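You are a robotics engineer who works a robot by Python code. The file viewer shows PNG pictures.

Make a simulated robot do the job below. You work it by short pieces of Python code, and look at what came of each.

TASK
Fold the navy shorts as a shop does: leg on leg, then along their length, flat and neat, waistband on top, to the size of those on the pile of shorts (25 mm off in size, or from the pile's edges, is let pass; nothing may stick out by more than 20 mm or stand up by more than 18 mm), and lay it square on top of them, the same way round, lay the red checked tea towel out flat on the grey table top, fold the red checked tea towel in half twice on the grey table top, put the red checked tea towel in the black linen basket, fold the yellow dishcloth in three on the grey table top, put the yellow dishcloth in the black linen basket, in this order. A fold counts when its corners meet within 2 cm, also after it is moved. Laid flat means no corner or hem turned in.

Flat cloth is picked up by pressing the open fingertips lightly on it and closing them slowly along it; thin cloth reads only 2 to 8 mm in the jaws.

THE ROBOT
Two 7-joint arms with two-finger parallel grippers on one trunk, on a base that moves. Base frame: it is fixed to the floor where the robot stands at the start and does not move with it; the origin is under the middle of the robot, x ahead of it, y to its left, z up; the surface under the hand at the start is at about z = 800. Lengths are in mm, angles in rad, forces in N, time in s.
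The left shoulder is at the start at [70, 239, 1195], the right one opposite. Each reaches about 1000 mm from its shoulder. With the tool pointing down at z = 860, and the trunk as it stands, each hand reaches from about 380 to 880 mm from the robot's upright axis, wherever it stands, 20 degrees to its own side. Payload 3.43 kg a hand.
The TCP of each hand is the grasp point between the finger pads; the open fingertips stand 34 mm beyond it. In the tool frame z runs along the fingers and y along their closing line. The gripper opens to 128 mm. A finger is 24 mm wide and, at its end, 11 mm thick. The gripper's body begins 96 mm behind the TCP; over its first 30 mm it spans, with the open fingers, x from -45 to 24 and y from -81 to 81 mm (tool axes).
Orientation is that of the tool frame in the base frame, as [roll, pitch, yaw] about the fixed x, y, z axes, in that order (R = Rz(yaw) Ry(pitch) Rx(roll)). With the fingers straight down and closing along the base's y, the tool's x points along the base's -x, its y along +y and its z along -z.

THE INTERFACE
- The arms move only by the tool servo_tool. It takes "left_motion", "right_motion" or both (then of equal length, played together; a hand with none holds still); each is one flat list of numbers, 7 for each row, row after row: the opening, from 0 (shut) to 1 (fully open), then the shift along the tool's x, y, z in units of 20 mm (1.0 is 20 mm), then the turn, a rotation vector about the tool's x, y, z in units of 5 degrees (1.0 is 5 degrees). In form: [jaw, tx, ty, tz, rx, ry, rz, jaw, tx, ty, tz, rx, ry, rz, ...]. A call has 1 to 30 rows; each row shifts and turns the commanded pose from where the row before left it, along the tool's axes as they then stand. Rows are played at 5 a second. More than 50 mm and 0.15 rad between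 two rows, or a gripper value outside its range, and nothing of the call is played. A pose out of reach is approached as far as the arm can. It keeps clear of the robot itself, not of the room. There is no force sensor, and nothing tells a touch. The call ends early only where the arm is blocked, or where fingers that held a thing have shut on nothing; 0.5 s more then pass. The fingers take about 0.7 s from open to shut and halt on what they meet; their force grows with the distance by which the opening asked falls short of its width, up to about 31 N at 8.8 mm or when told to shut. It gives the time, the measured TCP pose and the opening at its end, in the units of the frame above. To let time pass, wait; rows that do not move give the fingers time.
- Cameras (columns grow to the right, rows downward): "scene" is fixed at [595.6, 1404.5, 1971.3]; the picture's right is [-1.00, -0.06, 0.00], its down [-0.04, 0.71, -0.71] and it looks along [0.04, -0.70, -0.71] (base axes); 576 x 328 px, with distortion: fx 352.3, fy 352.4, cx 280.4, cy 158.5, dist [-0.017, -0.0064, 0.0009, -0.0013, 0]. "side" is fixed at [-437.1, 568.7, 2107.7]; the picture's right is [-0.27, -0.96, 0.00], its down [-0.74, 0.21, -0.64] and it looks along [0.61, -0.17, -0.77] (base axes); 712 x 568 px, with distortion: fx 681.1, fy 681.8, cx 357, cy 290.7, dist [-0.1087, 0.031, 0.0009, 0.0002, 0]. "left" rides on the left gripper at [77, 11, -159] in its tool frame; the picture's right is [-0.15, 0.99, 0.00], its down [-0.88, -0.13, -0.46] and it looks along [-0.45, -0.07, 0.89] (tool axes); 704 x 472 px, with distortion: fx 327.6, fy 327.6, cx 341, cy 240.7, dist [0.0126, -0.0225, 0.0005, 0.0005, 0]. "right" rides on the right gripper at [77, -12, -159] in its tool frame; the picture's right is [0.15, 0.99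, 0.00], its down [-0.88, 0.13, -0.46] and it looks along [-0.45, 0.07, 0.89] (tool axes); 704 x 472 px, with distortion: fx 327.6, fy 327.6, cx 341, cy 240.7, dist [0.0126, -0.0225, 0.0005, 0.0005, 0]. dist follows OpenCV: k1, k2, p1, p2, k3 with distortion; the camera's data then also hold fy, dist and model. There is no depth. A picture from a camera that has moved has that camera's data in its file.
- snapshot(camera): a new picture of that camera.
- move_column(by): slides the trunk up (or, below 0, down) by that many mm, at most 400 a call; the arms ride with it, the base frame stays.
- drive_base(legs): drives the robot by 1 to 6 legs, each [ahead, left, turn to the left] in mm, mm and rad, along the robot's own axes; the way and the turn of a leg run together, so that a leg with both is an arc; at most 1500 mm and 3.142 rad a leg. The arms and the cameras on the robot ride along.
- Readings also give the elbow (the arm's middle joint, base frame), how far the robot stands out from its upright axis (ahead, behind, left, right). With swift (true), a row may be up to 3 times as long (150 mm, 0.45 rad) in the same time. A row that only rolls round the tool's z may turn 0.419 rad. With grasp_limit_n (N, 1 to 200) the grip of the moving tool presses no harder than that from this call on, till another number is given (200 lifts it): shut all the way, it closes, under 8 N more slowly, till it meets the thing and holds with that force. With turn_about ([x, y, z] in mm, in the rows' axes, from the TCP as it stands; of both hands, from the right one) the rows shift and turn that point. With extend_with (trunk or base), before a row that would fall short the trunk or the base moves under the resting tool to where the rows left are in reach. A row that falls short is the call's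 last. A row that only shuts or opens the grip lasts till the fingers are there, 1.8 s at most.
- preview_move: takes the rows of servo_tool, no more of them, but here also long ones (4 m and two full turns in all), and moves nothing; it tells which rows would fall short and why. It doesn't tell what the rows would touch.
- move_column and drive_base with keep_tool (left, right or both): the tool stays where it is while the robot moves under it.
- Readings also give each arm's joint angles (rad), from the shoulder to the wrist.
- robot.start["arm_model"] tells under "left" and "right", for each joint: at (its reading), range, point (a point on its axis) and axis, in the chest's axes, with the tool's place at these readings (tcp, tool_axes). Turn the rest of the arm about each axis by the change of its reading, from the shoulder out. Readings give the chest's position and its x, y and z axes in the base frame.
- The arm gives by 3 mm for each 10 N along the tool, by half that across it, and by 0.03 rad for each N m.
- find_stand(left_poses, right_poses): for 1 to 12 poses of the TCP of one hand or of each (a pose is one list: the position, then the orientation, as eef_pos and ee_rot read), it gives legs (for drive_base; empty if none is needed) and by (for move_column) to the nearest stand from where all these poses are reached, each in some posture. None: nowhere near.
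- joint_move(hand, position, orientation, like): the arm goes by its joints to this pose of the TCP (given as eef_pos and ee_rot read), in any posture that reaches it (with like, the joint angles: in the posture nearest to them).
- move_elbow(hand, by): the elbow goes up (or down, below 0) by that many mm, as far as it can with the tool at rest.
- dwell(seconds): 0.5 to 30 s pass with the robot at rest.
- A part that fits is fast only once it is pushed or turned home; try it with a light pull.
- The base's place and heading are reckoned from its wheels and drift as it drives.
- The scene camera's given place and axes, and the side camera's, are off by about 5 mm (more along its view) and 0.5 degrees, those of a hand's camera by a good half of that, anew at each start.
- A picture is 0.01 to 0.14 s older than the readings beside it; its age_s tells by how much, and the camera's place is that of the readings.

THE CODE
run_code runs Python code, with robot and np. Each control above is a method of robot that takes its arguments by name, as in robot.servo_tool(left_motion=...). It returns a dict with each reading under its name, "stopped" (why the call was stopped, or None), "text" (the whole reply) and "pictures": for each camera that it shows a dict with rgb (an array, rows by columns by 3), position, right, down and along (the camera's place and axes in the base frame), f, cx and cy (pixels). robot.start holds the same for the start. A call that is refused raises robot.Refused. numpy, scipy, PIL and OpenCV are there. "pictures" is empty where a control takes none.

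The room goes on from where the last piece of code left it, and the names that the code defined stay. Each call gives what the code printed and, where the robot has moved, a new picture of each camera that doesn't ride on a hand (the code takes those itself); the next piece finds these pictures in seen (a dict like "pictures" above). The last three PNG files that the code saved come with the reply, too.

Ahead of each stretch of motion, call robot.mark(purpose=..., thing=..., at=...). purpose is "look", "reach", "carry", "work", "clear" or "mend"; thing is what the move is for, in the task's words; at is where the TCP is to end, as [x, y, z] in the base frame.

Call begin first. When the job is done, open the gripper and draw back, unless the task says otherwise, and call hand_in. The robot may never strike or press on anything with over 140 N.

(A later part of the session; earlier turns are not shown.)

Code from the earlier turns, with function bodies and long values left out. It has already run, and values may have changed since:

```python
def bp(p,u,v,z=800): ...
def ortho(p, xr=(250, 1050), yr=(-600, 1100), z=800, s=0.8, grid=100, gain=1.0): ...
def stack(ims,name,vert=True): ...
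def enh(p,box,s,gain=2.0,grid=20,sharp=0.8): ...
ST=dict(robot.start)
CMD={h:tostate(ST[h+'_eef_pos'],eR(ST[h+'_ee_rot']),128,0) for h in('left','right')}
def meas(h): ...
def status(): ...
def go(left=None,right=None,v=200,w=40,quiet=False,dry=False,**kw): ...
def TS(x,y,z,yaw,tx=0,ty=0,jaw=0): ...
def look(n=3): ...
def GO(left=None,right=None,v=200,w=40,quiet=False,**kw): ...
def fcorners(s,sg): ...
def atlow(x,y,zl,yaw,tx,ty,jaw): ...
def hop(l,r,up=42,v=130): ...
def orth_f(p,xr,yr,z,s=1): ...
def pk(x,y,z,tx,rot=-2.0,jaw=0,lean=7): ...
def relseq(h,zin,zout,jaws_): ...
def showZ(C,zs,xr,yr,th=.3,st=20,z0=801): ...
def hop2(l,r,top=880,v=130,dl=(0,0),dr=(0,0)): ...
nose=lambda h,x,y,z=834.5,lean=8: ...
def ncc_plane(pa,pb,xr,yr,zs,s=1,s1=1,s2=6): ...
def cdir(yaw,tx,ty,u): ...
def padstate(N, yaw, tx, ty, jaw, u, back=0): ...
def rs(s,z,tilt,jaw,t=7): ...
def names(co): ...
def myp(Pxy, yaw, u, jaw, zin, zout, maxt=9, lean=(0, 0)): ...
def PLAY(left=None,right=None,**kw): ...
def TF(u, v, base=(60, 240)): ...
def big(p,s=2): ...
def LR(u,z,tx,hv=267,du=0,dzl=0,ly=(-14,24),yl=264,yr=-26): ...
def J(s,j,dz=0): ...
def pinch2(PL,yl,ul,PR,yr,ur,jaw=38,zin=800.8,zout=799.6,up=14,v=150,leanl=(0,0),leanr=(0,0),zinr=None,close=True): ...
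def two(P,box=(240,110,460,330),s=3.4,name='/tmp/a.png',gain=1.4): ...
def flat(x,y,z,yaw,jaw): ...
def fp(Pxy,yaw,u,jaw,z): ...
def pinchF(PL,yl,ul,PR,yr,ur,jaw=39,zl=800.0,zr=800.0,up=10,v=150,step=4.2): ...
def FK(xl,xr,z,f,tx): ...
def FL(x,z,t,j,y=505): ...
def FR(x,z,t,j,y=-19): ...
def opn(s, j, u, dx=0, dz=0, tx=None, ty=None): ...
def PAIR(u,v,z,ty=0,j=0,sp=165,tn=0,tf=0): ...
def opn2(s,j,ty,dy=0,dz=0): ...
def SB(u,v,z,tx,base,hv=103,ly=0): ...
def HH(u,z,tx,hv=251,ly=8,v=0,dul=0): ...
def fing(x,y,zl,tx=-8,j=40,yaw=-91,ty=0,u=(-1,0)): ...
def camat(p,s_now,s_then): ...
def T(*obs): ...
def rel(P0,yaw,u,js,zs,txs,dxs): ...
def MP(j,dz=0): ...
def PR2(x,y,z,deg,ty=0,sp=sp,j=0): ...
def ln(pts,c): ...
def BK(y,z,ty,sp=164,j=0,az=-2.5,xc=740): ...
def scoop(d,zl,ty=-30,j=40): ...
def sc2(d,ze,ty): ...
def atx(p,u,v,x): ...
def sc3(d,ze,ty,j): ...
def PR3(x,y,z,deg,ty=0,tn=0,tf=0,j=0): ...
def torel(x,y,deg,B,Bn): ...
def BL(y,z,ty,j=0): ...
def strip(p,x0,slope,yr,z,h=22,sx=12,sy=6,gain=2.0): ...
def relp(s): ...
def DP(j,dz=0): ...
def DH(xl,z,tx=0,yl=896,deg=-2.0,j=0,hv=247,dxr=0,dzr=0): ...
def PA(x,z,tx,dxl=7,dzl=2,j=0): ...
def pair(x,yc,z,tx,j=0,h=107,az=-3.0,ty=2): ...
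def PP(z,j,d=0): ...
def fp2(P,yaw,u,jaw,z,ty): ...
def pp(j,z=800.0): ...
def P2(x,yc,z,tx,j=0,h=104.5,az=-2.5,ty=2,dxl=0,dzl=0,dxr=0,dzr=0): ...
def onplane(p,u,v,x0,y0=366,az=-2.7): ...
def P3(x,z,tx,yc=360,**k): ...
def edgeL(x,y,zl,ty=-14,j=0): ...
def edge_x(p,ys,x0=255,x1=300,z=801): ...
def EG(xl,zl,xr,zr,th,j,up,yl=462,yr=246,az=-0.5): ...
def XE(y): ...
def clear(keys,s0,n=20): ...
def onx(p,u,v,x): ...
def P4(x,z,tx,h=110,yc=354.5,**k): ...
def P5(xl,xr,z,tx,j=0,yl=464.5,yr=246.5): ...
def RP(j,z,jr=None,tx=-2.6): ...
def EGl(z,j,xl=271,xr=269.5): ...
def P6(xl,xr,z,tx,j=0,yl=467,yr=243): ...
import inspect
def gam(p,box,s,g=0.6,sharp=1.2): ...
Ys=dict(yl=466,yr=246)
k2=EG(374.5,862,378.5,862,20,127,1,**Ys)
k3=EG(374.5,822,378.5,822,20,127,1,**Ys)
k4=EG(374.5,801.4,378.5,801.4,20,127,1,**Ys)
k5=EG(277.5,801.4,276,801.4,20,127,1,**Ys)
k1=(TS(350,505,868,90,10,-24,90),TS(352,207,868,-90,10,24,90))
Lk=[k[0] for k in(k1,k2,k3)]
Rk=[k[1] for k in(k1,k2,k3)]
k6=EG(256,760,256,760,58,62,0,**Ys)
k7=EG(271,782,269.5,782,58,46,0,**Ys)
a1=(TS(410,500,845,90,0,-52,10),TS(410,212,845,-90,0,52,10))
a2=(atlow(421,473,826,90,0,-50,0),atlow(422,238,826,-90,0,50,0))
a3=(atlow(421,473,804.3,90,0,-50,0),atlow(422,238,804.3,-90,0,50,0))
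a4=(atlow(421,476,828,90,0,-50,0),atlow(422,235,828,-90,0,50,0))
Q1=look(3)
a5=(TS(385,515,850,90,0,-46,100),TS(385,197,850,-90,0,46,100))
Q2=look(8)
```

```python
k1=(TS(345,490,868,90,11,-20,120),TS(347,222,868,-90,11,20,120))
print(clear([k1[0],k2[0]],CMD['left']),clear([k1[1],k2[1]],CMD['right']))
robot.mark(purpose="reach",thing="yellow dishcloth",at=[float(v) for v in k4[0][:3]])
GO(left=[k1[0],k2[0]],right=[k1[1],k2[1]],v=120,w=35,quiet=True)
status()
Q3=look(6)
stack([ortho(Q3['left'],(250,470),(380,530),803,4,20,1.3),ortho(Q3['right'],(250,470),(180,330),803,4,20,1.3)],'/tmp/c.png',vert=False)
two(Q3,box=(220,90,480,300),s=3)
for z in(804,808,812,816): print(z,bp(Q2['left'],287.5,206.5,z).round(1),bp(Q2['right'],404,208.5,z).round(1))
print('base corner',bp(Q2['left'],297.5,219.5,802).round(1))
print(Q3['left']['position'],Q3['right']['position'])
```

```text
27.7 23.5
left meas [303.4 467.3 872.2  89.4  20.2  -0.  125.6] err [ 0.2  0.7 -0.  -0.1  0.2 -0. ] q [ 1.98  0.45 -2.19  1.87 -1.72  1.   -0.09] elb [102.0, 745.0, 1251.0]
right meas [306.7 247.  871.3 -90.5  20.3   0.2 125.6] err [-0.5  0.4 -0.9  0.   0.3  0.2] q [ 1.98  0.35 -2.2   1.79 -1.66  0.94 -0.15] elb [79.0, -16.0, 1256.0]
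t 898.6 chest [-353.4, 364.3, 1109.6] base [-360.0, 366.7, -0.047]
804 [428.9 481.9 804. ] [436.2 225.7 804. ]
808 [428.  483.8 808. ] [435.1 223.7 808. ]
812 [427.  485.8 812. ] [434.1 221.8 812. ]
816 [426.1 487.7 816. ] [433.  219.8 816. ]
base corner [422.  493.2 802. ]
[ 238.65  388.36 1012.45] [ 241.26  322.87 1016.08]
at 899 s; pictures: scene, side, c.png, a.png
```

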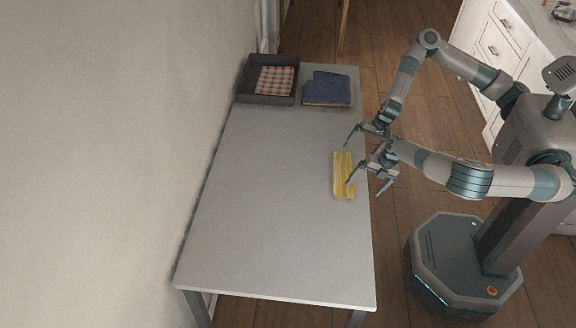

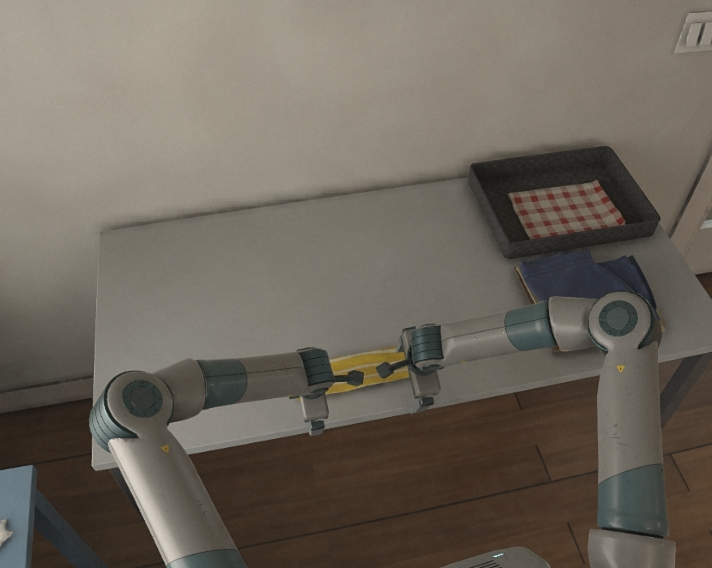

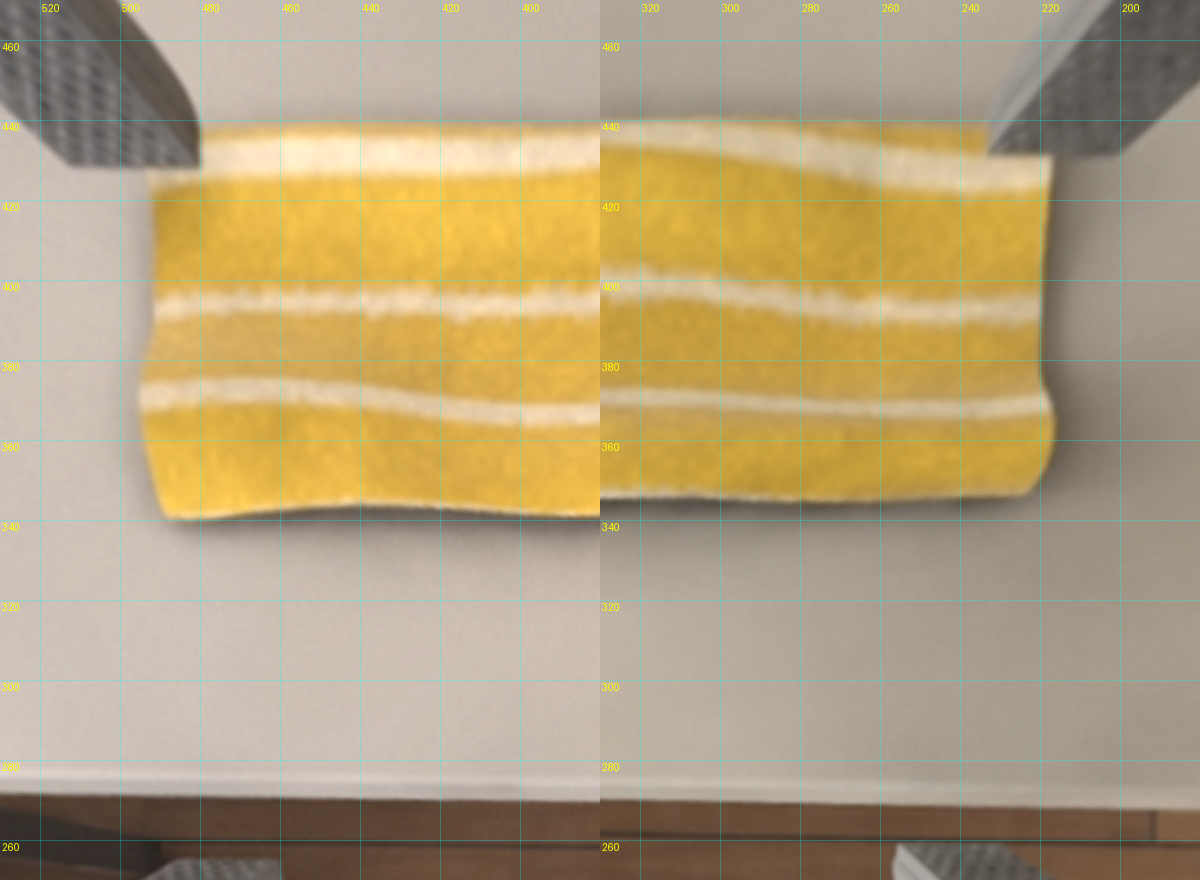

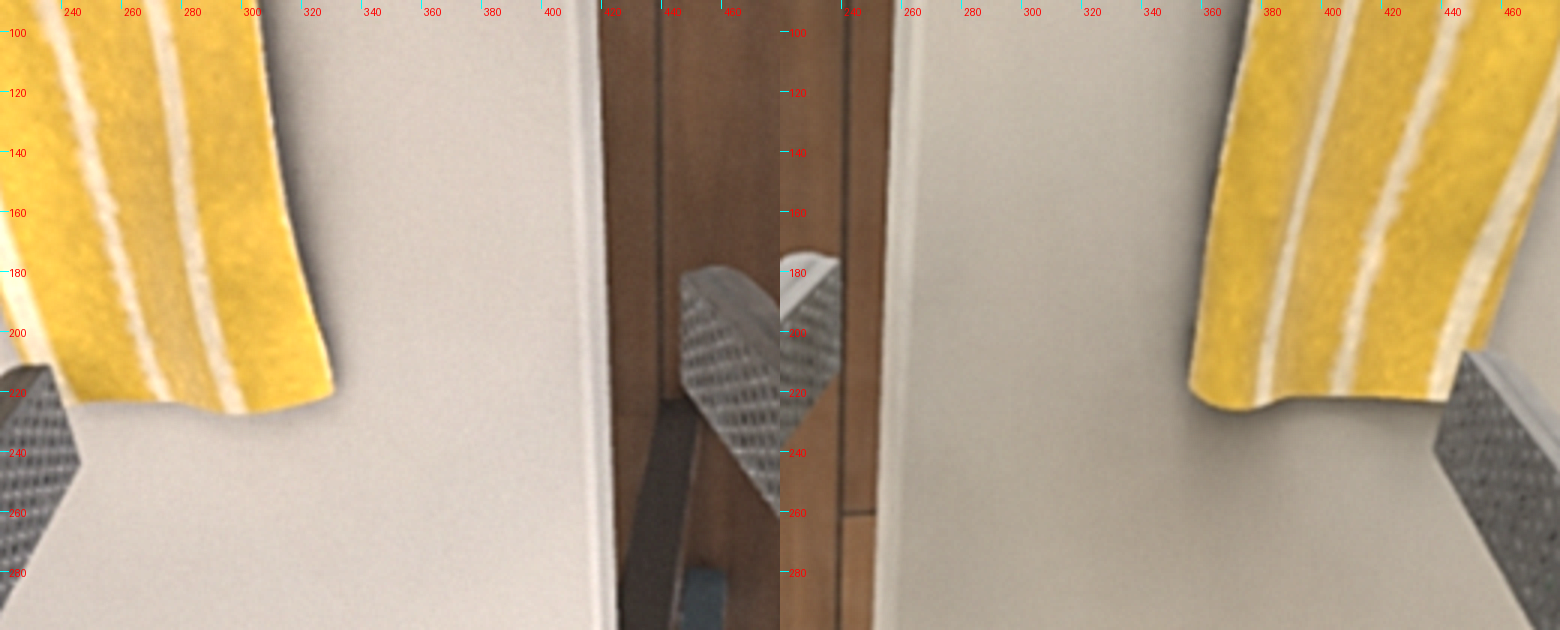

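```python
GO(left=[k3[0],k4[0]],right=[k3[1],k4[1]],v=55,w=35,quiet=True)
status()
Q4=look(3)
robot.mark(purpose="carry",thing="yellow dishcloth (slide to the table edge for a grip)",at=[float(v) for v in k5[0][:3]])
km=EG(330,801.4,331.5,801.4,20,127,1,**Ys)
stack([ortho(Q4['left'],(250,470),(380,530),803,4,20,1.3),ortho(Q4['right'],(250,470),(180,330),803,4,20,1.3)],'/tmp/c.png',vert=False)
for h in('left','right'):
    m=meas(h); print(h,[fcorners(m,sg)[:,2].min().round(1) for sg in(1,-1)])
```

```text
left meas [303.  467.1 813.2  89.4  20.9   0.1 125.6] err [-0.2  0.5  1.6 -0.1  0.9  0.1] q [ 1.85  0.45 -2.18  1.86 -1.87  1.   -0.01] elb [117.0, 745.0, 1202.0]
right meas [306.9 247.7 813.  -90.6  20.8   0.2 125.6] err [-0.3  1.1  1.4 -0.1  0.8  0.2] q [ 1.85  0.35 -2.18  1.77 -1.82  0.94 -0.08] elb [95.0, -18.0, 1206.0]
t 900.4 chest [-354.7, 364.4, 1110.7] base [-360.0, 366.7, -0.047]
left [np.float64(754.5), np.float64(804.3)]
right [np.float64(804.0), np.float64(754.4)]
at 900 s; pictures: scene, side, c.png
```

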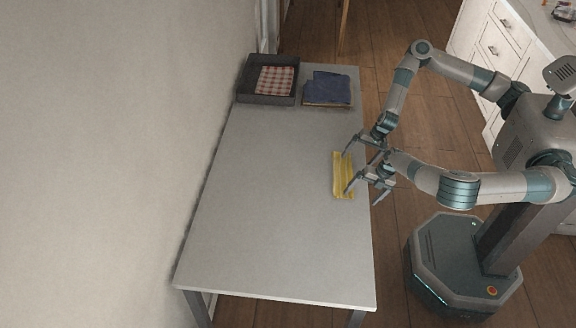

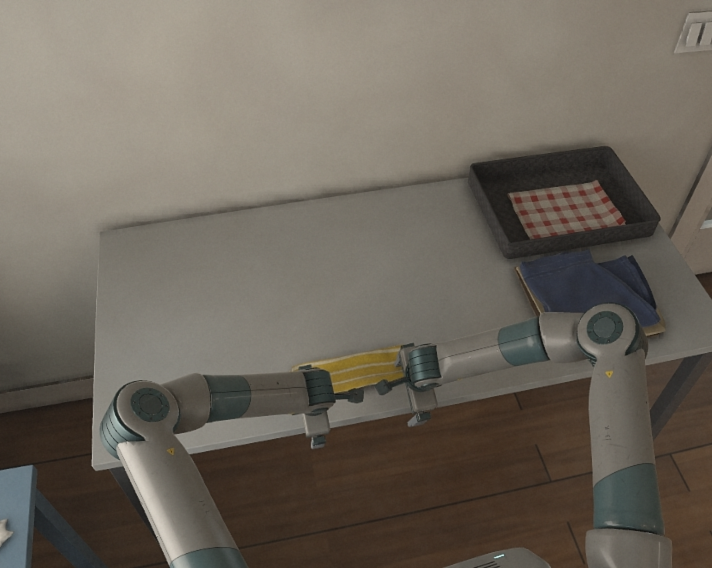

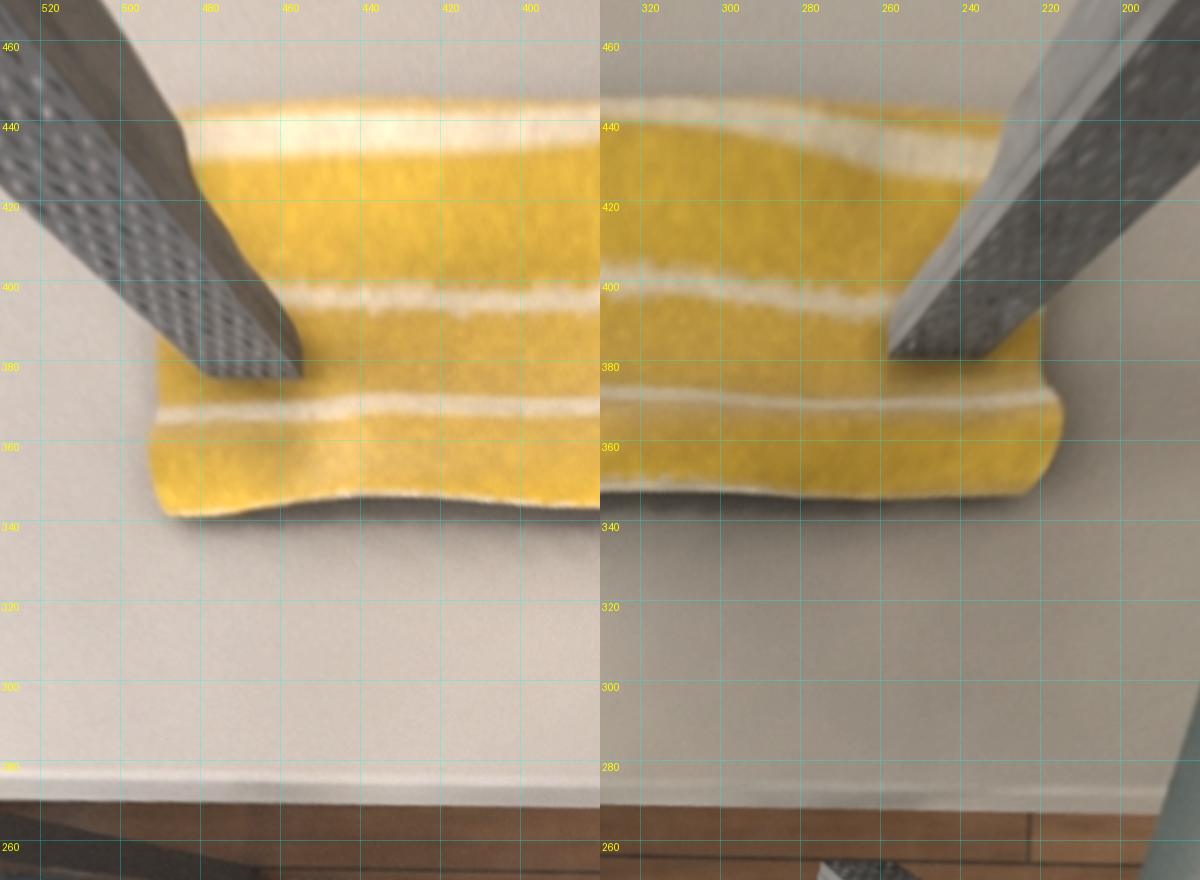

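```python
GO(left=[km[0]],right=[km[1]],v=50,w=35,quiet=True)
status()
Q5=look(3)
stack([ortho(Q5['left'],(230,450),(380,530),803,4,20,1.3),ortho(Q5['right'],(230,450),(180,330),803,4,20,1.3)],'/tmp/c.png',vert=False)
for h in('left','right'):
    m=meas(h); print(h,[fcorners(m,sg)[:,2].min().round(1) for sg in(1,-1)])
```

```text
left meas [259.4 467.1 813.1  89.4  21.    0.1 126. ] err [ 0.7  0.5  1.5 -0.1  1.   0.1] q [ 1.86  0.48 -2.18  2.   -1.95  1.05  0.12] elb [113.0, 754.0, 1204.0]
right meas [260.  247.9 812.8 -90.5  20.9   0.2 126. ] err [-0.2  1.3  1.2  0.   0.9  0.2] q [ 1.87  0.37 -2.2   1.93 -1.9   0.98  0.08] elb [89.0, -28.0, 1214.0]
t 902.1 chest [-354.3, 364.3, 1110.8] base [-360.0, 366.7, -0.047]
left [np.float64(754.2), np.float64(804.4)]
right [np.float64(803.9), np.float64(754.0)]
at 902 s; pictures: scene, side, c.png
```

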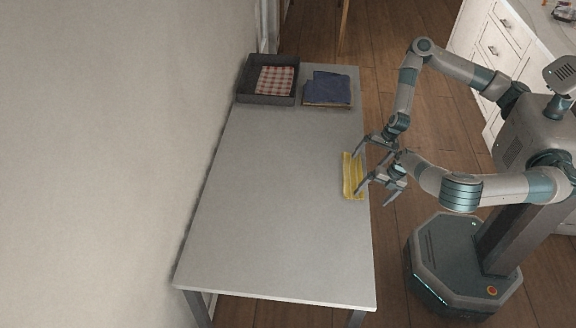

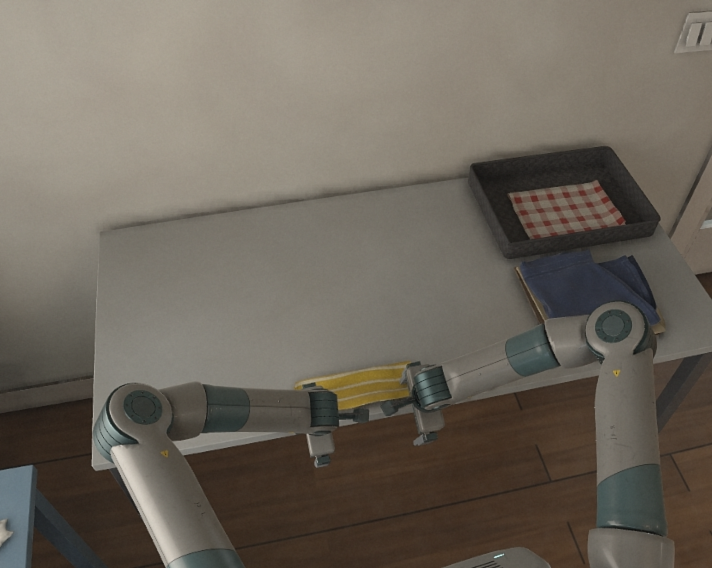

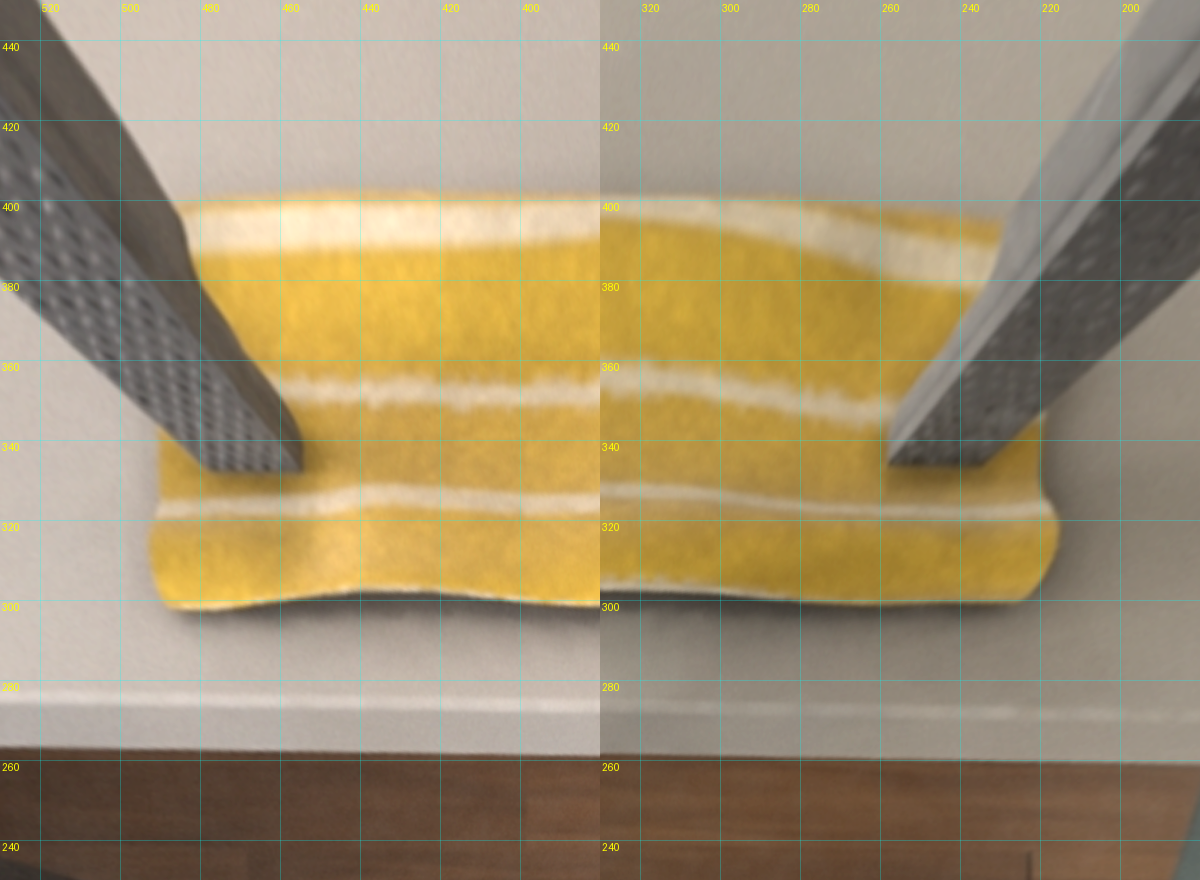

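```python
k5=EG(281.5,801.4,279.5,801.4,20,127,1,**Ys)
GO(left=[k5[0]],right=[k5[1]],v=50,w=35,quiet=True)
status()
Q6=look(4)
stack([ortho(Q6['left'],(200,420),(380,530),803,4,20,1.3),ortho(Q6['right'],(200,420),(180,330),803,4,20,1.3)],'/tmp/c.png',vert=False)
for h in('left','right'):
    m=meas(h); print(h,[fcorners(m,sg)[:,2].min().round(1) for sg in(1,-1)])
print(Q6['left']['position'])
```

```text
left meas [211.2 466.8 812.8  89.5  21.1   0.1 126. ] err [ 1.   0.2  1.2 -0.   1.1  0.1] q [ 1.86  0.48 -2.18  2.15 -2.02  1.11  0.26] elb [111.0, 758.0, 1206.0]
right meas [208.1 248.  812.5 -90.5  21.    0.2 126. ] err [-0.1  1.4  0.9  0.   1.   0.2] q [ 1.88  0.39 -2.2   2.1  -1.99  1.03  0.23] elb [85.0, -35.0, 1218.0]
t 904.1 chest [-354.6, 364.4, 1110.3] base [-360.0, 366.7, -0.047]
left [np.float64(753.8), np.float64(804.3)]
right [np.float64(803.8), np.float64(753.6)]
[144.32 387.86 951.98]
at 904 s; pictures: scene, side, c.png
```

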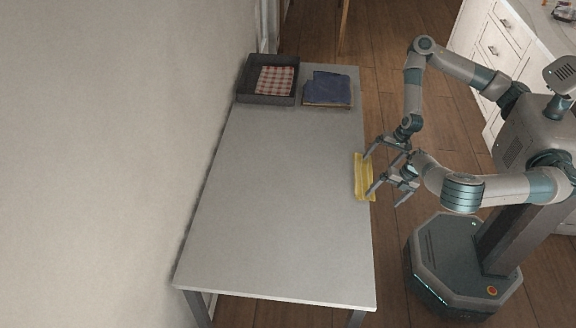

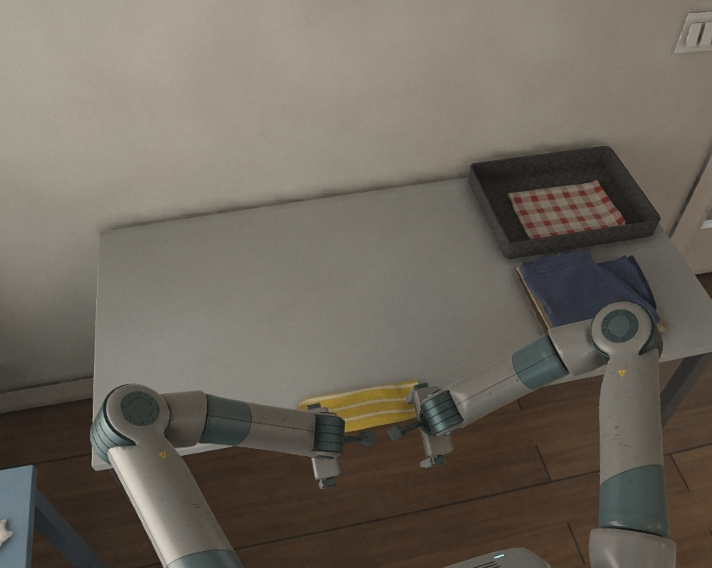

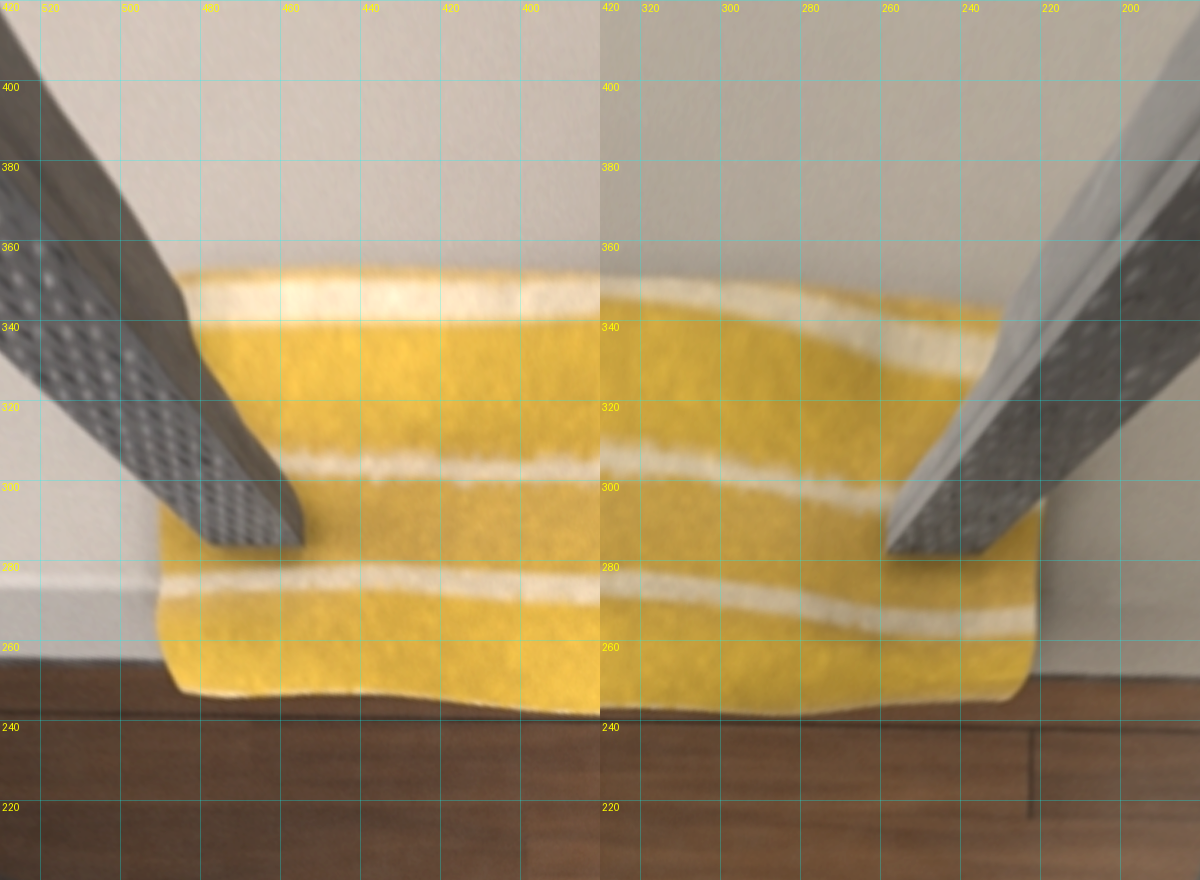

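```python
e0=EG(282.5,808,280.5,808,21,126,1,**Ys)
e1=EG(284,816,282,816,40,96,1,**Ys)
e2=EG(256,760,255,760,58,62,0,**Ys);e3=EG(271,782,269,782,58,46,0,**Ys);e4=EG(271,794,269,794,58,32,0,**Ys)
print(clear([e[0] for e in(e1,e2,e3,e4)],e0[0]),clear([e[1] for e in(e1,e2,e3,e4)],e0[1]))
robot.mark(purpose="reach",thing="yellow dishcloth",at=[float(v) for v in e4[0][:3]])
GO(left=[e[0] for e in(e0,e1,e2,e3)],right=[e[1] for e in(e0,e1,e2,e3)],v=60,w=28,quiet=True)
status()
Q7=look(4)
two(Q7,box=(240,110,460,330),s=3.4)
```

```text
5.5 5.8
left meas [253.8 466.2 818.2  89.4  58.3   0.   46.1] err [-0.6  0.4 -1.3 -0.1  0.3  0. ] q [ 1.74  0.38 -2.35  2.28 -2.84  1.55  0.75] elb [133.0, 717.0, 1155.0]
right meas [251.8 246.5 818.9 -90.4  57.8   0.3  46.1] err [-0.6  0.7 -0.6  0.1 -0.2  0.3] q [ 1.76  0.31 -2.35  2.23 -2.84  1.46  0.75] elb [106.0, -5.0, 1166.0]
t 906.5 chest [-353.9, 364.3, 1108.3] base [-360.0, 366.7, -0.047]
at 907 s; pictures: scene, side, a.png
```

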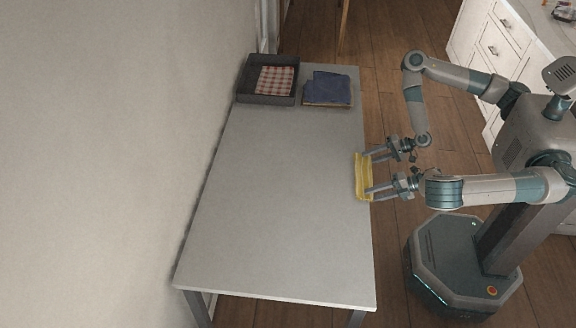

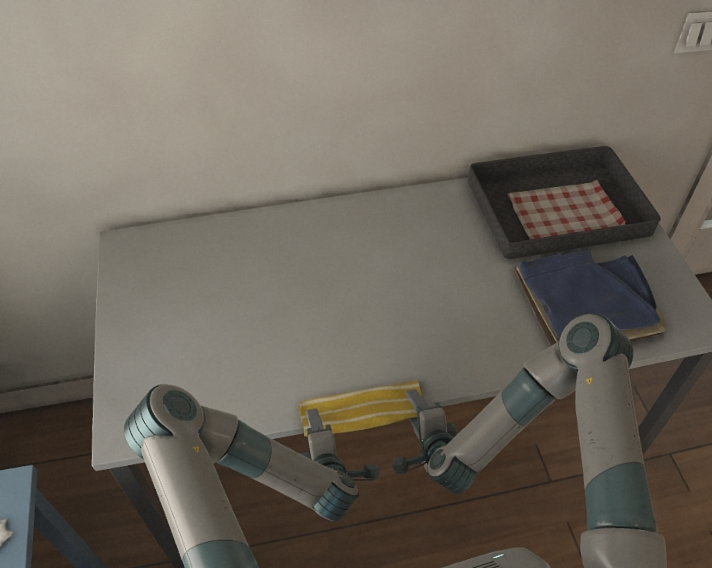

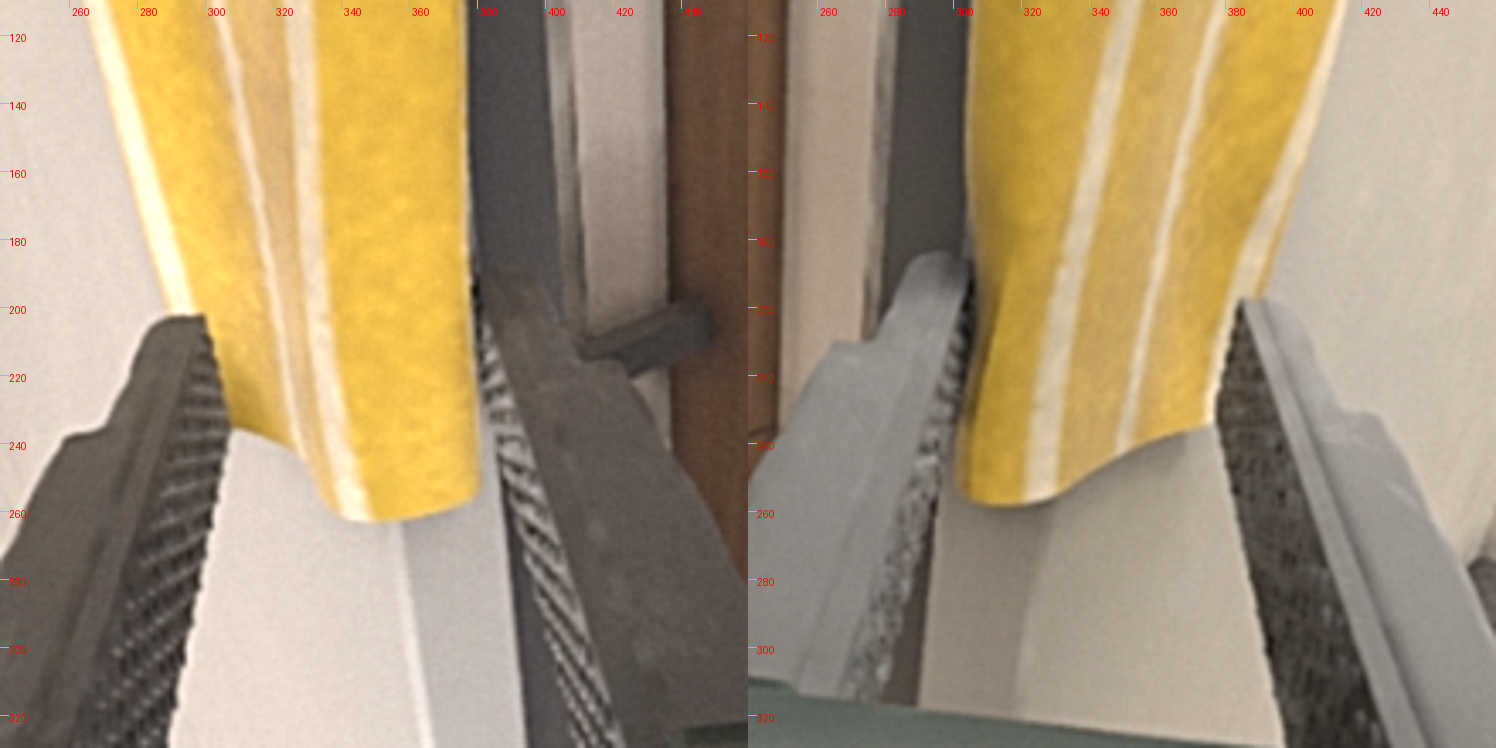

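```python
e5=EG(271,801,269,801,58,20,0,**Ys)
GO(left=[e4[0],e5[0]],right=[e4[1],e5[1]],v=30,w=28,quiet=True)
Q8=look(3)
cl=[EG(271.5,802,269.5,802,58,j,0,**Ys) for j in(14,8,2,0,0)]
PLAY(left=[c[0] for c in cl],right=[c[1] for c in cl])
status()
Q9=look(4)
two(Q8,box=(270,130,420,310),s=4.4,name='/tmp/a.png')
two(Q9,box=(270,130,420,310),s=4.4,name='/tmp/b.png')
```

```text
left meas [242.8 465.5 822.   89.5  58.8  -0.1   4.3] err [ 0.1 -0.5  2.  -0.   0.8 -0.1] q [ 1.73  0.37 -2.35  2.31 -2.85  1.59  0.76] elb [135.0, 715.0, 1153.0]
right meas [239.7 246.6 820.1 -90.3  58.2   0.4  10.4] err [-1.   0.6  0.1  0.2  0.2  0.4] q [ 1.73  0.32 -2.33  2.26 -2.86  1.51  0.73] elb [106.0, -12.0, 1154.0]
t 909.1 chest [-354.7, 364.3, 1110.0] base [-360.0, 366.7, -0.047]
left meas [242.8 465.5 822.   89.5  58.8  -0.1   4.3] err [ 0.1 -0.5  2.  -0.   0.8 -0.1] q [ 1.73  0.37 -2.35  2.31 -2.85  1.59  0.76] elb [135.0, 715.0, 1153.0]
right meas [239.7 246.6 820.1 -90.3  58.2   0.4  10.4] err [-1.   0.6  0.1  0.2  0.2  0.4] q [ 1.73  0.32 -2.33  2.26 -2.86  1.51  0.73] elb [106.0, -12.0, 1154.0]
t 909.1 chest [-354.7, 364.3, 1110.0] base [-360.0, 366.7, -0.047]
at 909 s; pictures: scene, side, a.png, b.png
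```

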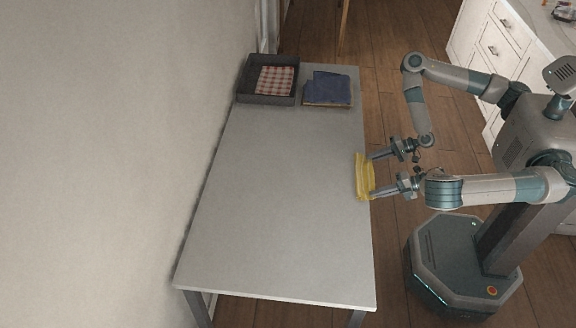

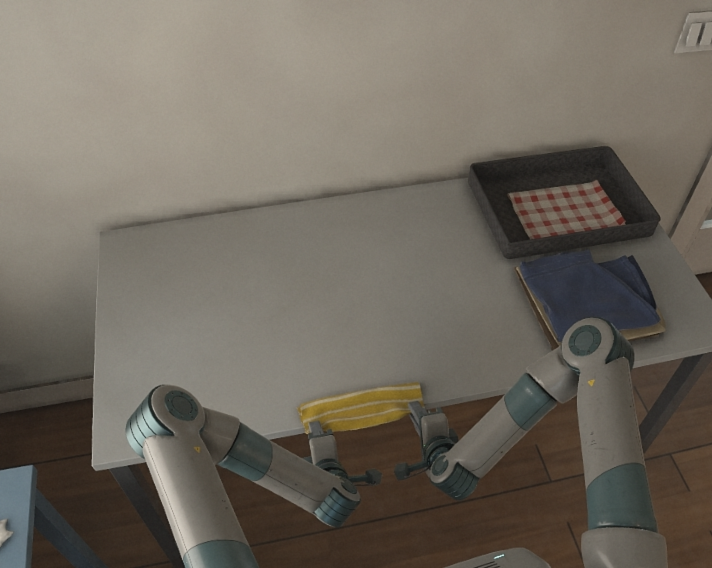

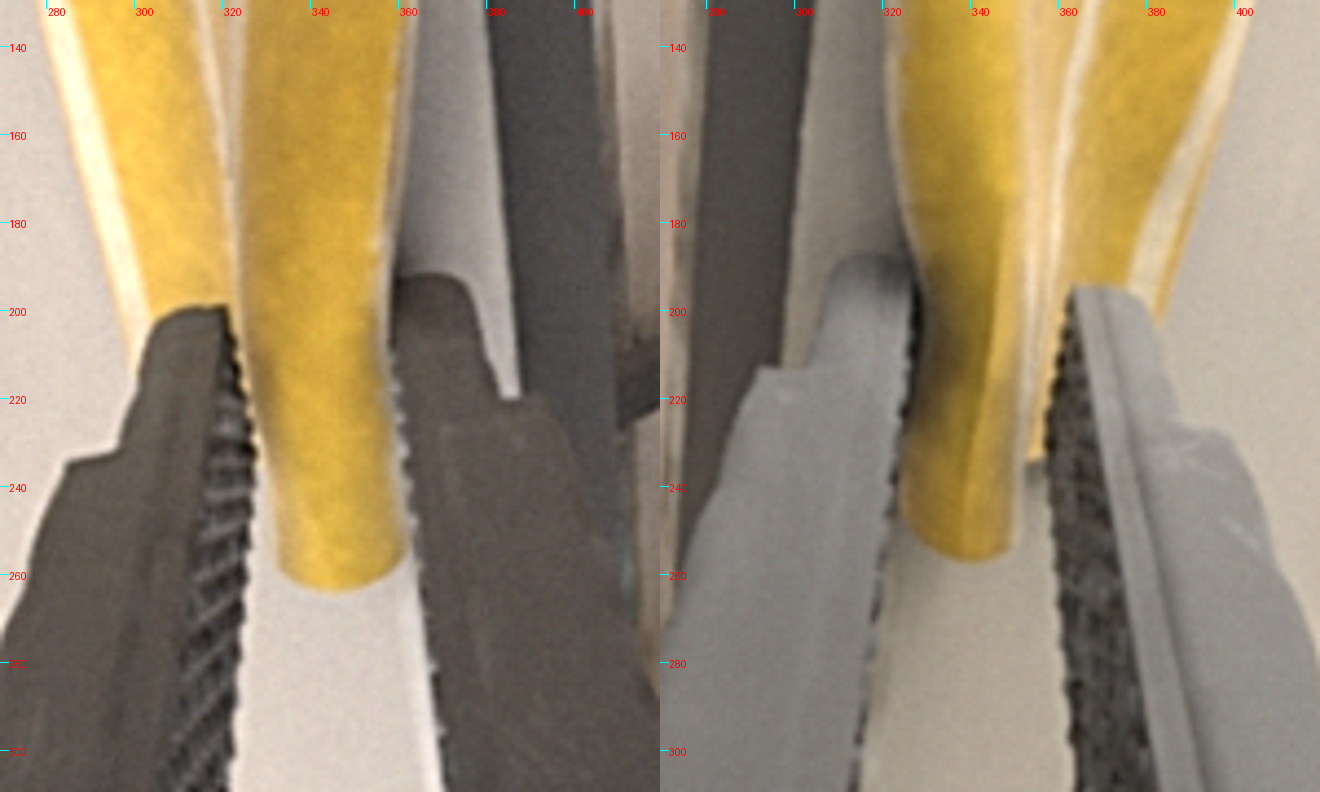

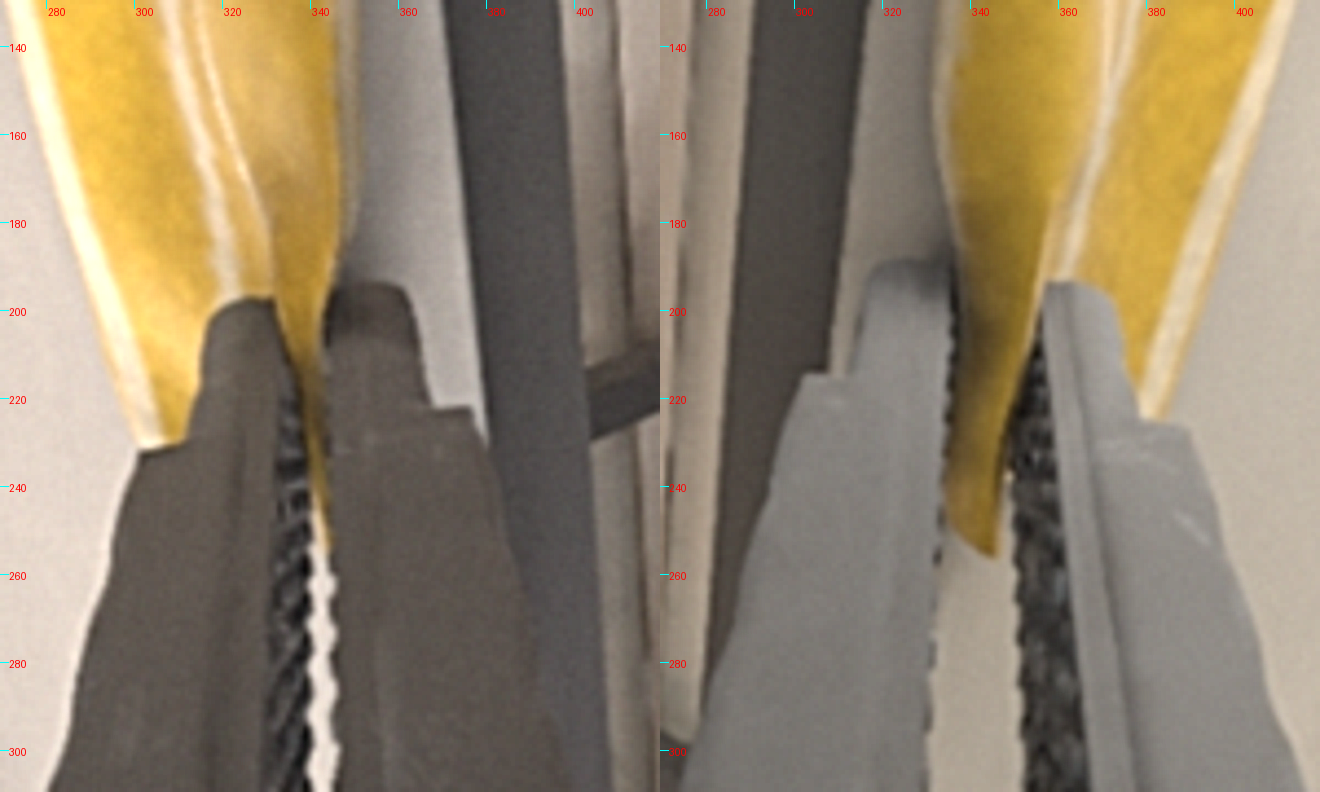

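```python
PLAY(left=[cl[-1][0]]*3,right=[cl[-1][1]]*3,quiet=True)
status()
Q9=look(6)
two(Q9,box=(290,150,400,290),s=6.4,name='/tmp/b.png')
print({k:v for k,v in ST.items() if 'grasp' in k or 'limit' in k})
```

```text
left meas [242.8 465.5 822.   89.5  58.9  -0.1   4.3] err [ 0.1 -0.5  2.  -0.   0.9 -0.1] q [ 1.73  0.37 -2.35  2.31 -2.85  1.6   0.76] elb [135.0, 715.0, 1152.0]
right meas [239.7 246.6 820.1 -90.3  58.2   0.4  10.4] err [-1.   0.6  0.1  0.2  0.2  0.4] q [ 1.73  0.32 -2.33  2.26 -2.86  1.51  0.73] elb [106.0, -12.0, 1154.0]
t 909.8 chest [-354.7, 364.3, 1109.9] base [-360.0, 366.7, -0.047]
{}
at 910 s; pictures: scene, side, b.png
```

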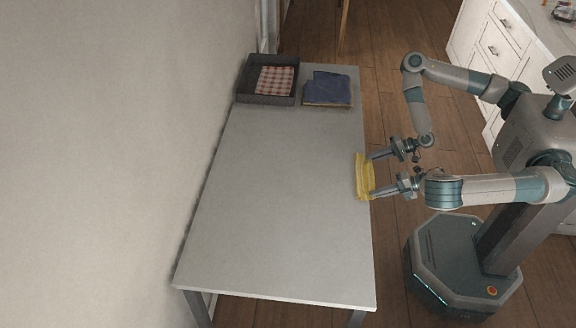

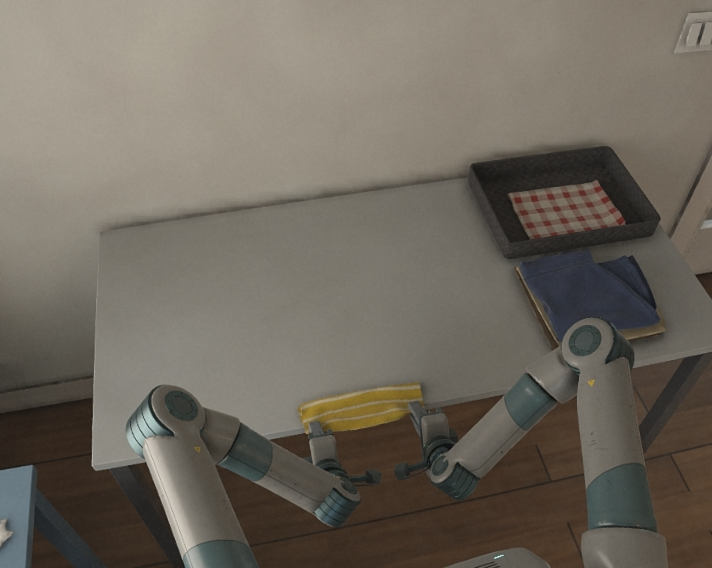

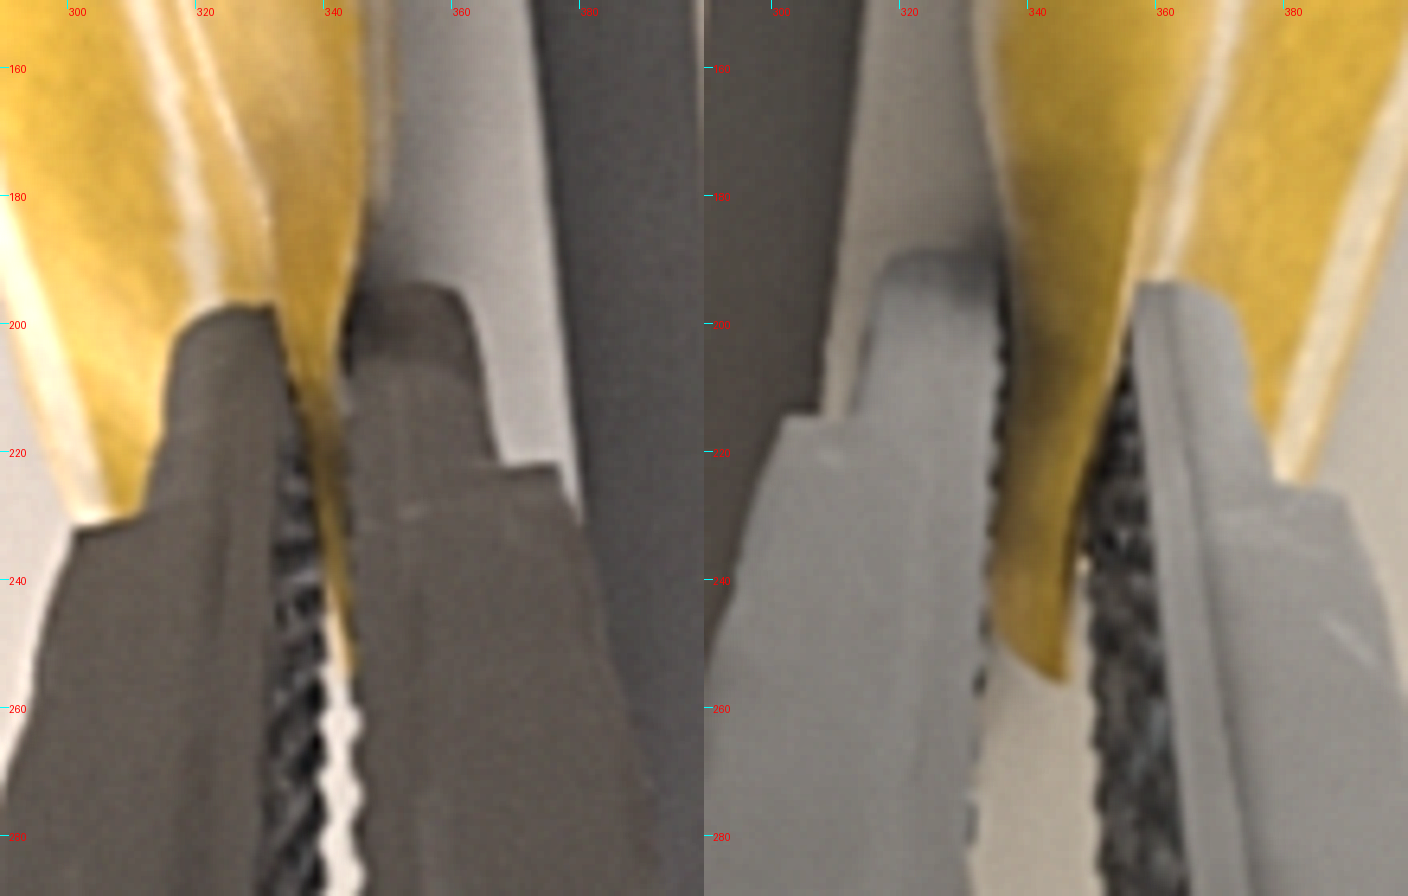

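```python
robot.mark(purpose="mend",thing="yellow dishcloth (right grip on the fold)",at=[250,238,830])
RG=lambda x,z,th,j,y: EG(x,z,x,z,th,j,0,yl=466,yr=y)[1]
r1=RG(269,801,58,20,246); r2=RG(269,801,36,20,238)
PLAY(right=[RG(269.5,802,58,14,246),r1],quiet=True)
GO(right=[r2],v=30,w=25,quiet=True)
status()
Qa=look(4)
two(Qa,box=(270,130,420,310),s=4.4,name='/tmp/a.png')
```

```text
left meas [243.1 465.6 822.4  89.5  59.1  -0.1   3.6] err [ 0.4 -0.4  2.4  0.   1.1 -0.1] q [ 1.73  0.37 -2.35  2.3  -2.86  1.6   0.76] elb [135.0, 716.0, 1152.0]
right meas [256.1 238.7 833.6 -90.5  36.1   0.4  20.5] err [-1.   0.8 -0.8  0.   0.1  0.4] q [ 1.86  0.42 -2.2   2.12 -2.31  1.12  0.38] elb [84.0, -45.0, 1209.0]
t 912.6 chest [-354.5, 364.0, 1111.0] base [-360.0, 366.7, -0.047]
at 913 s; pictures: scene, side, a.png
```

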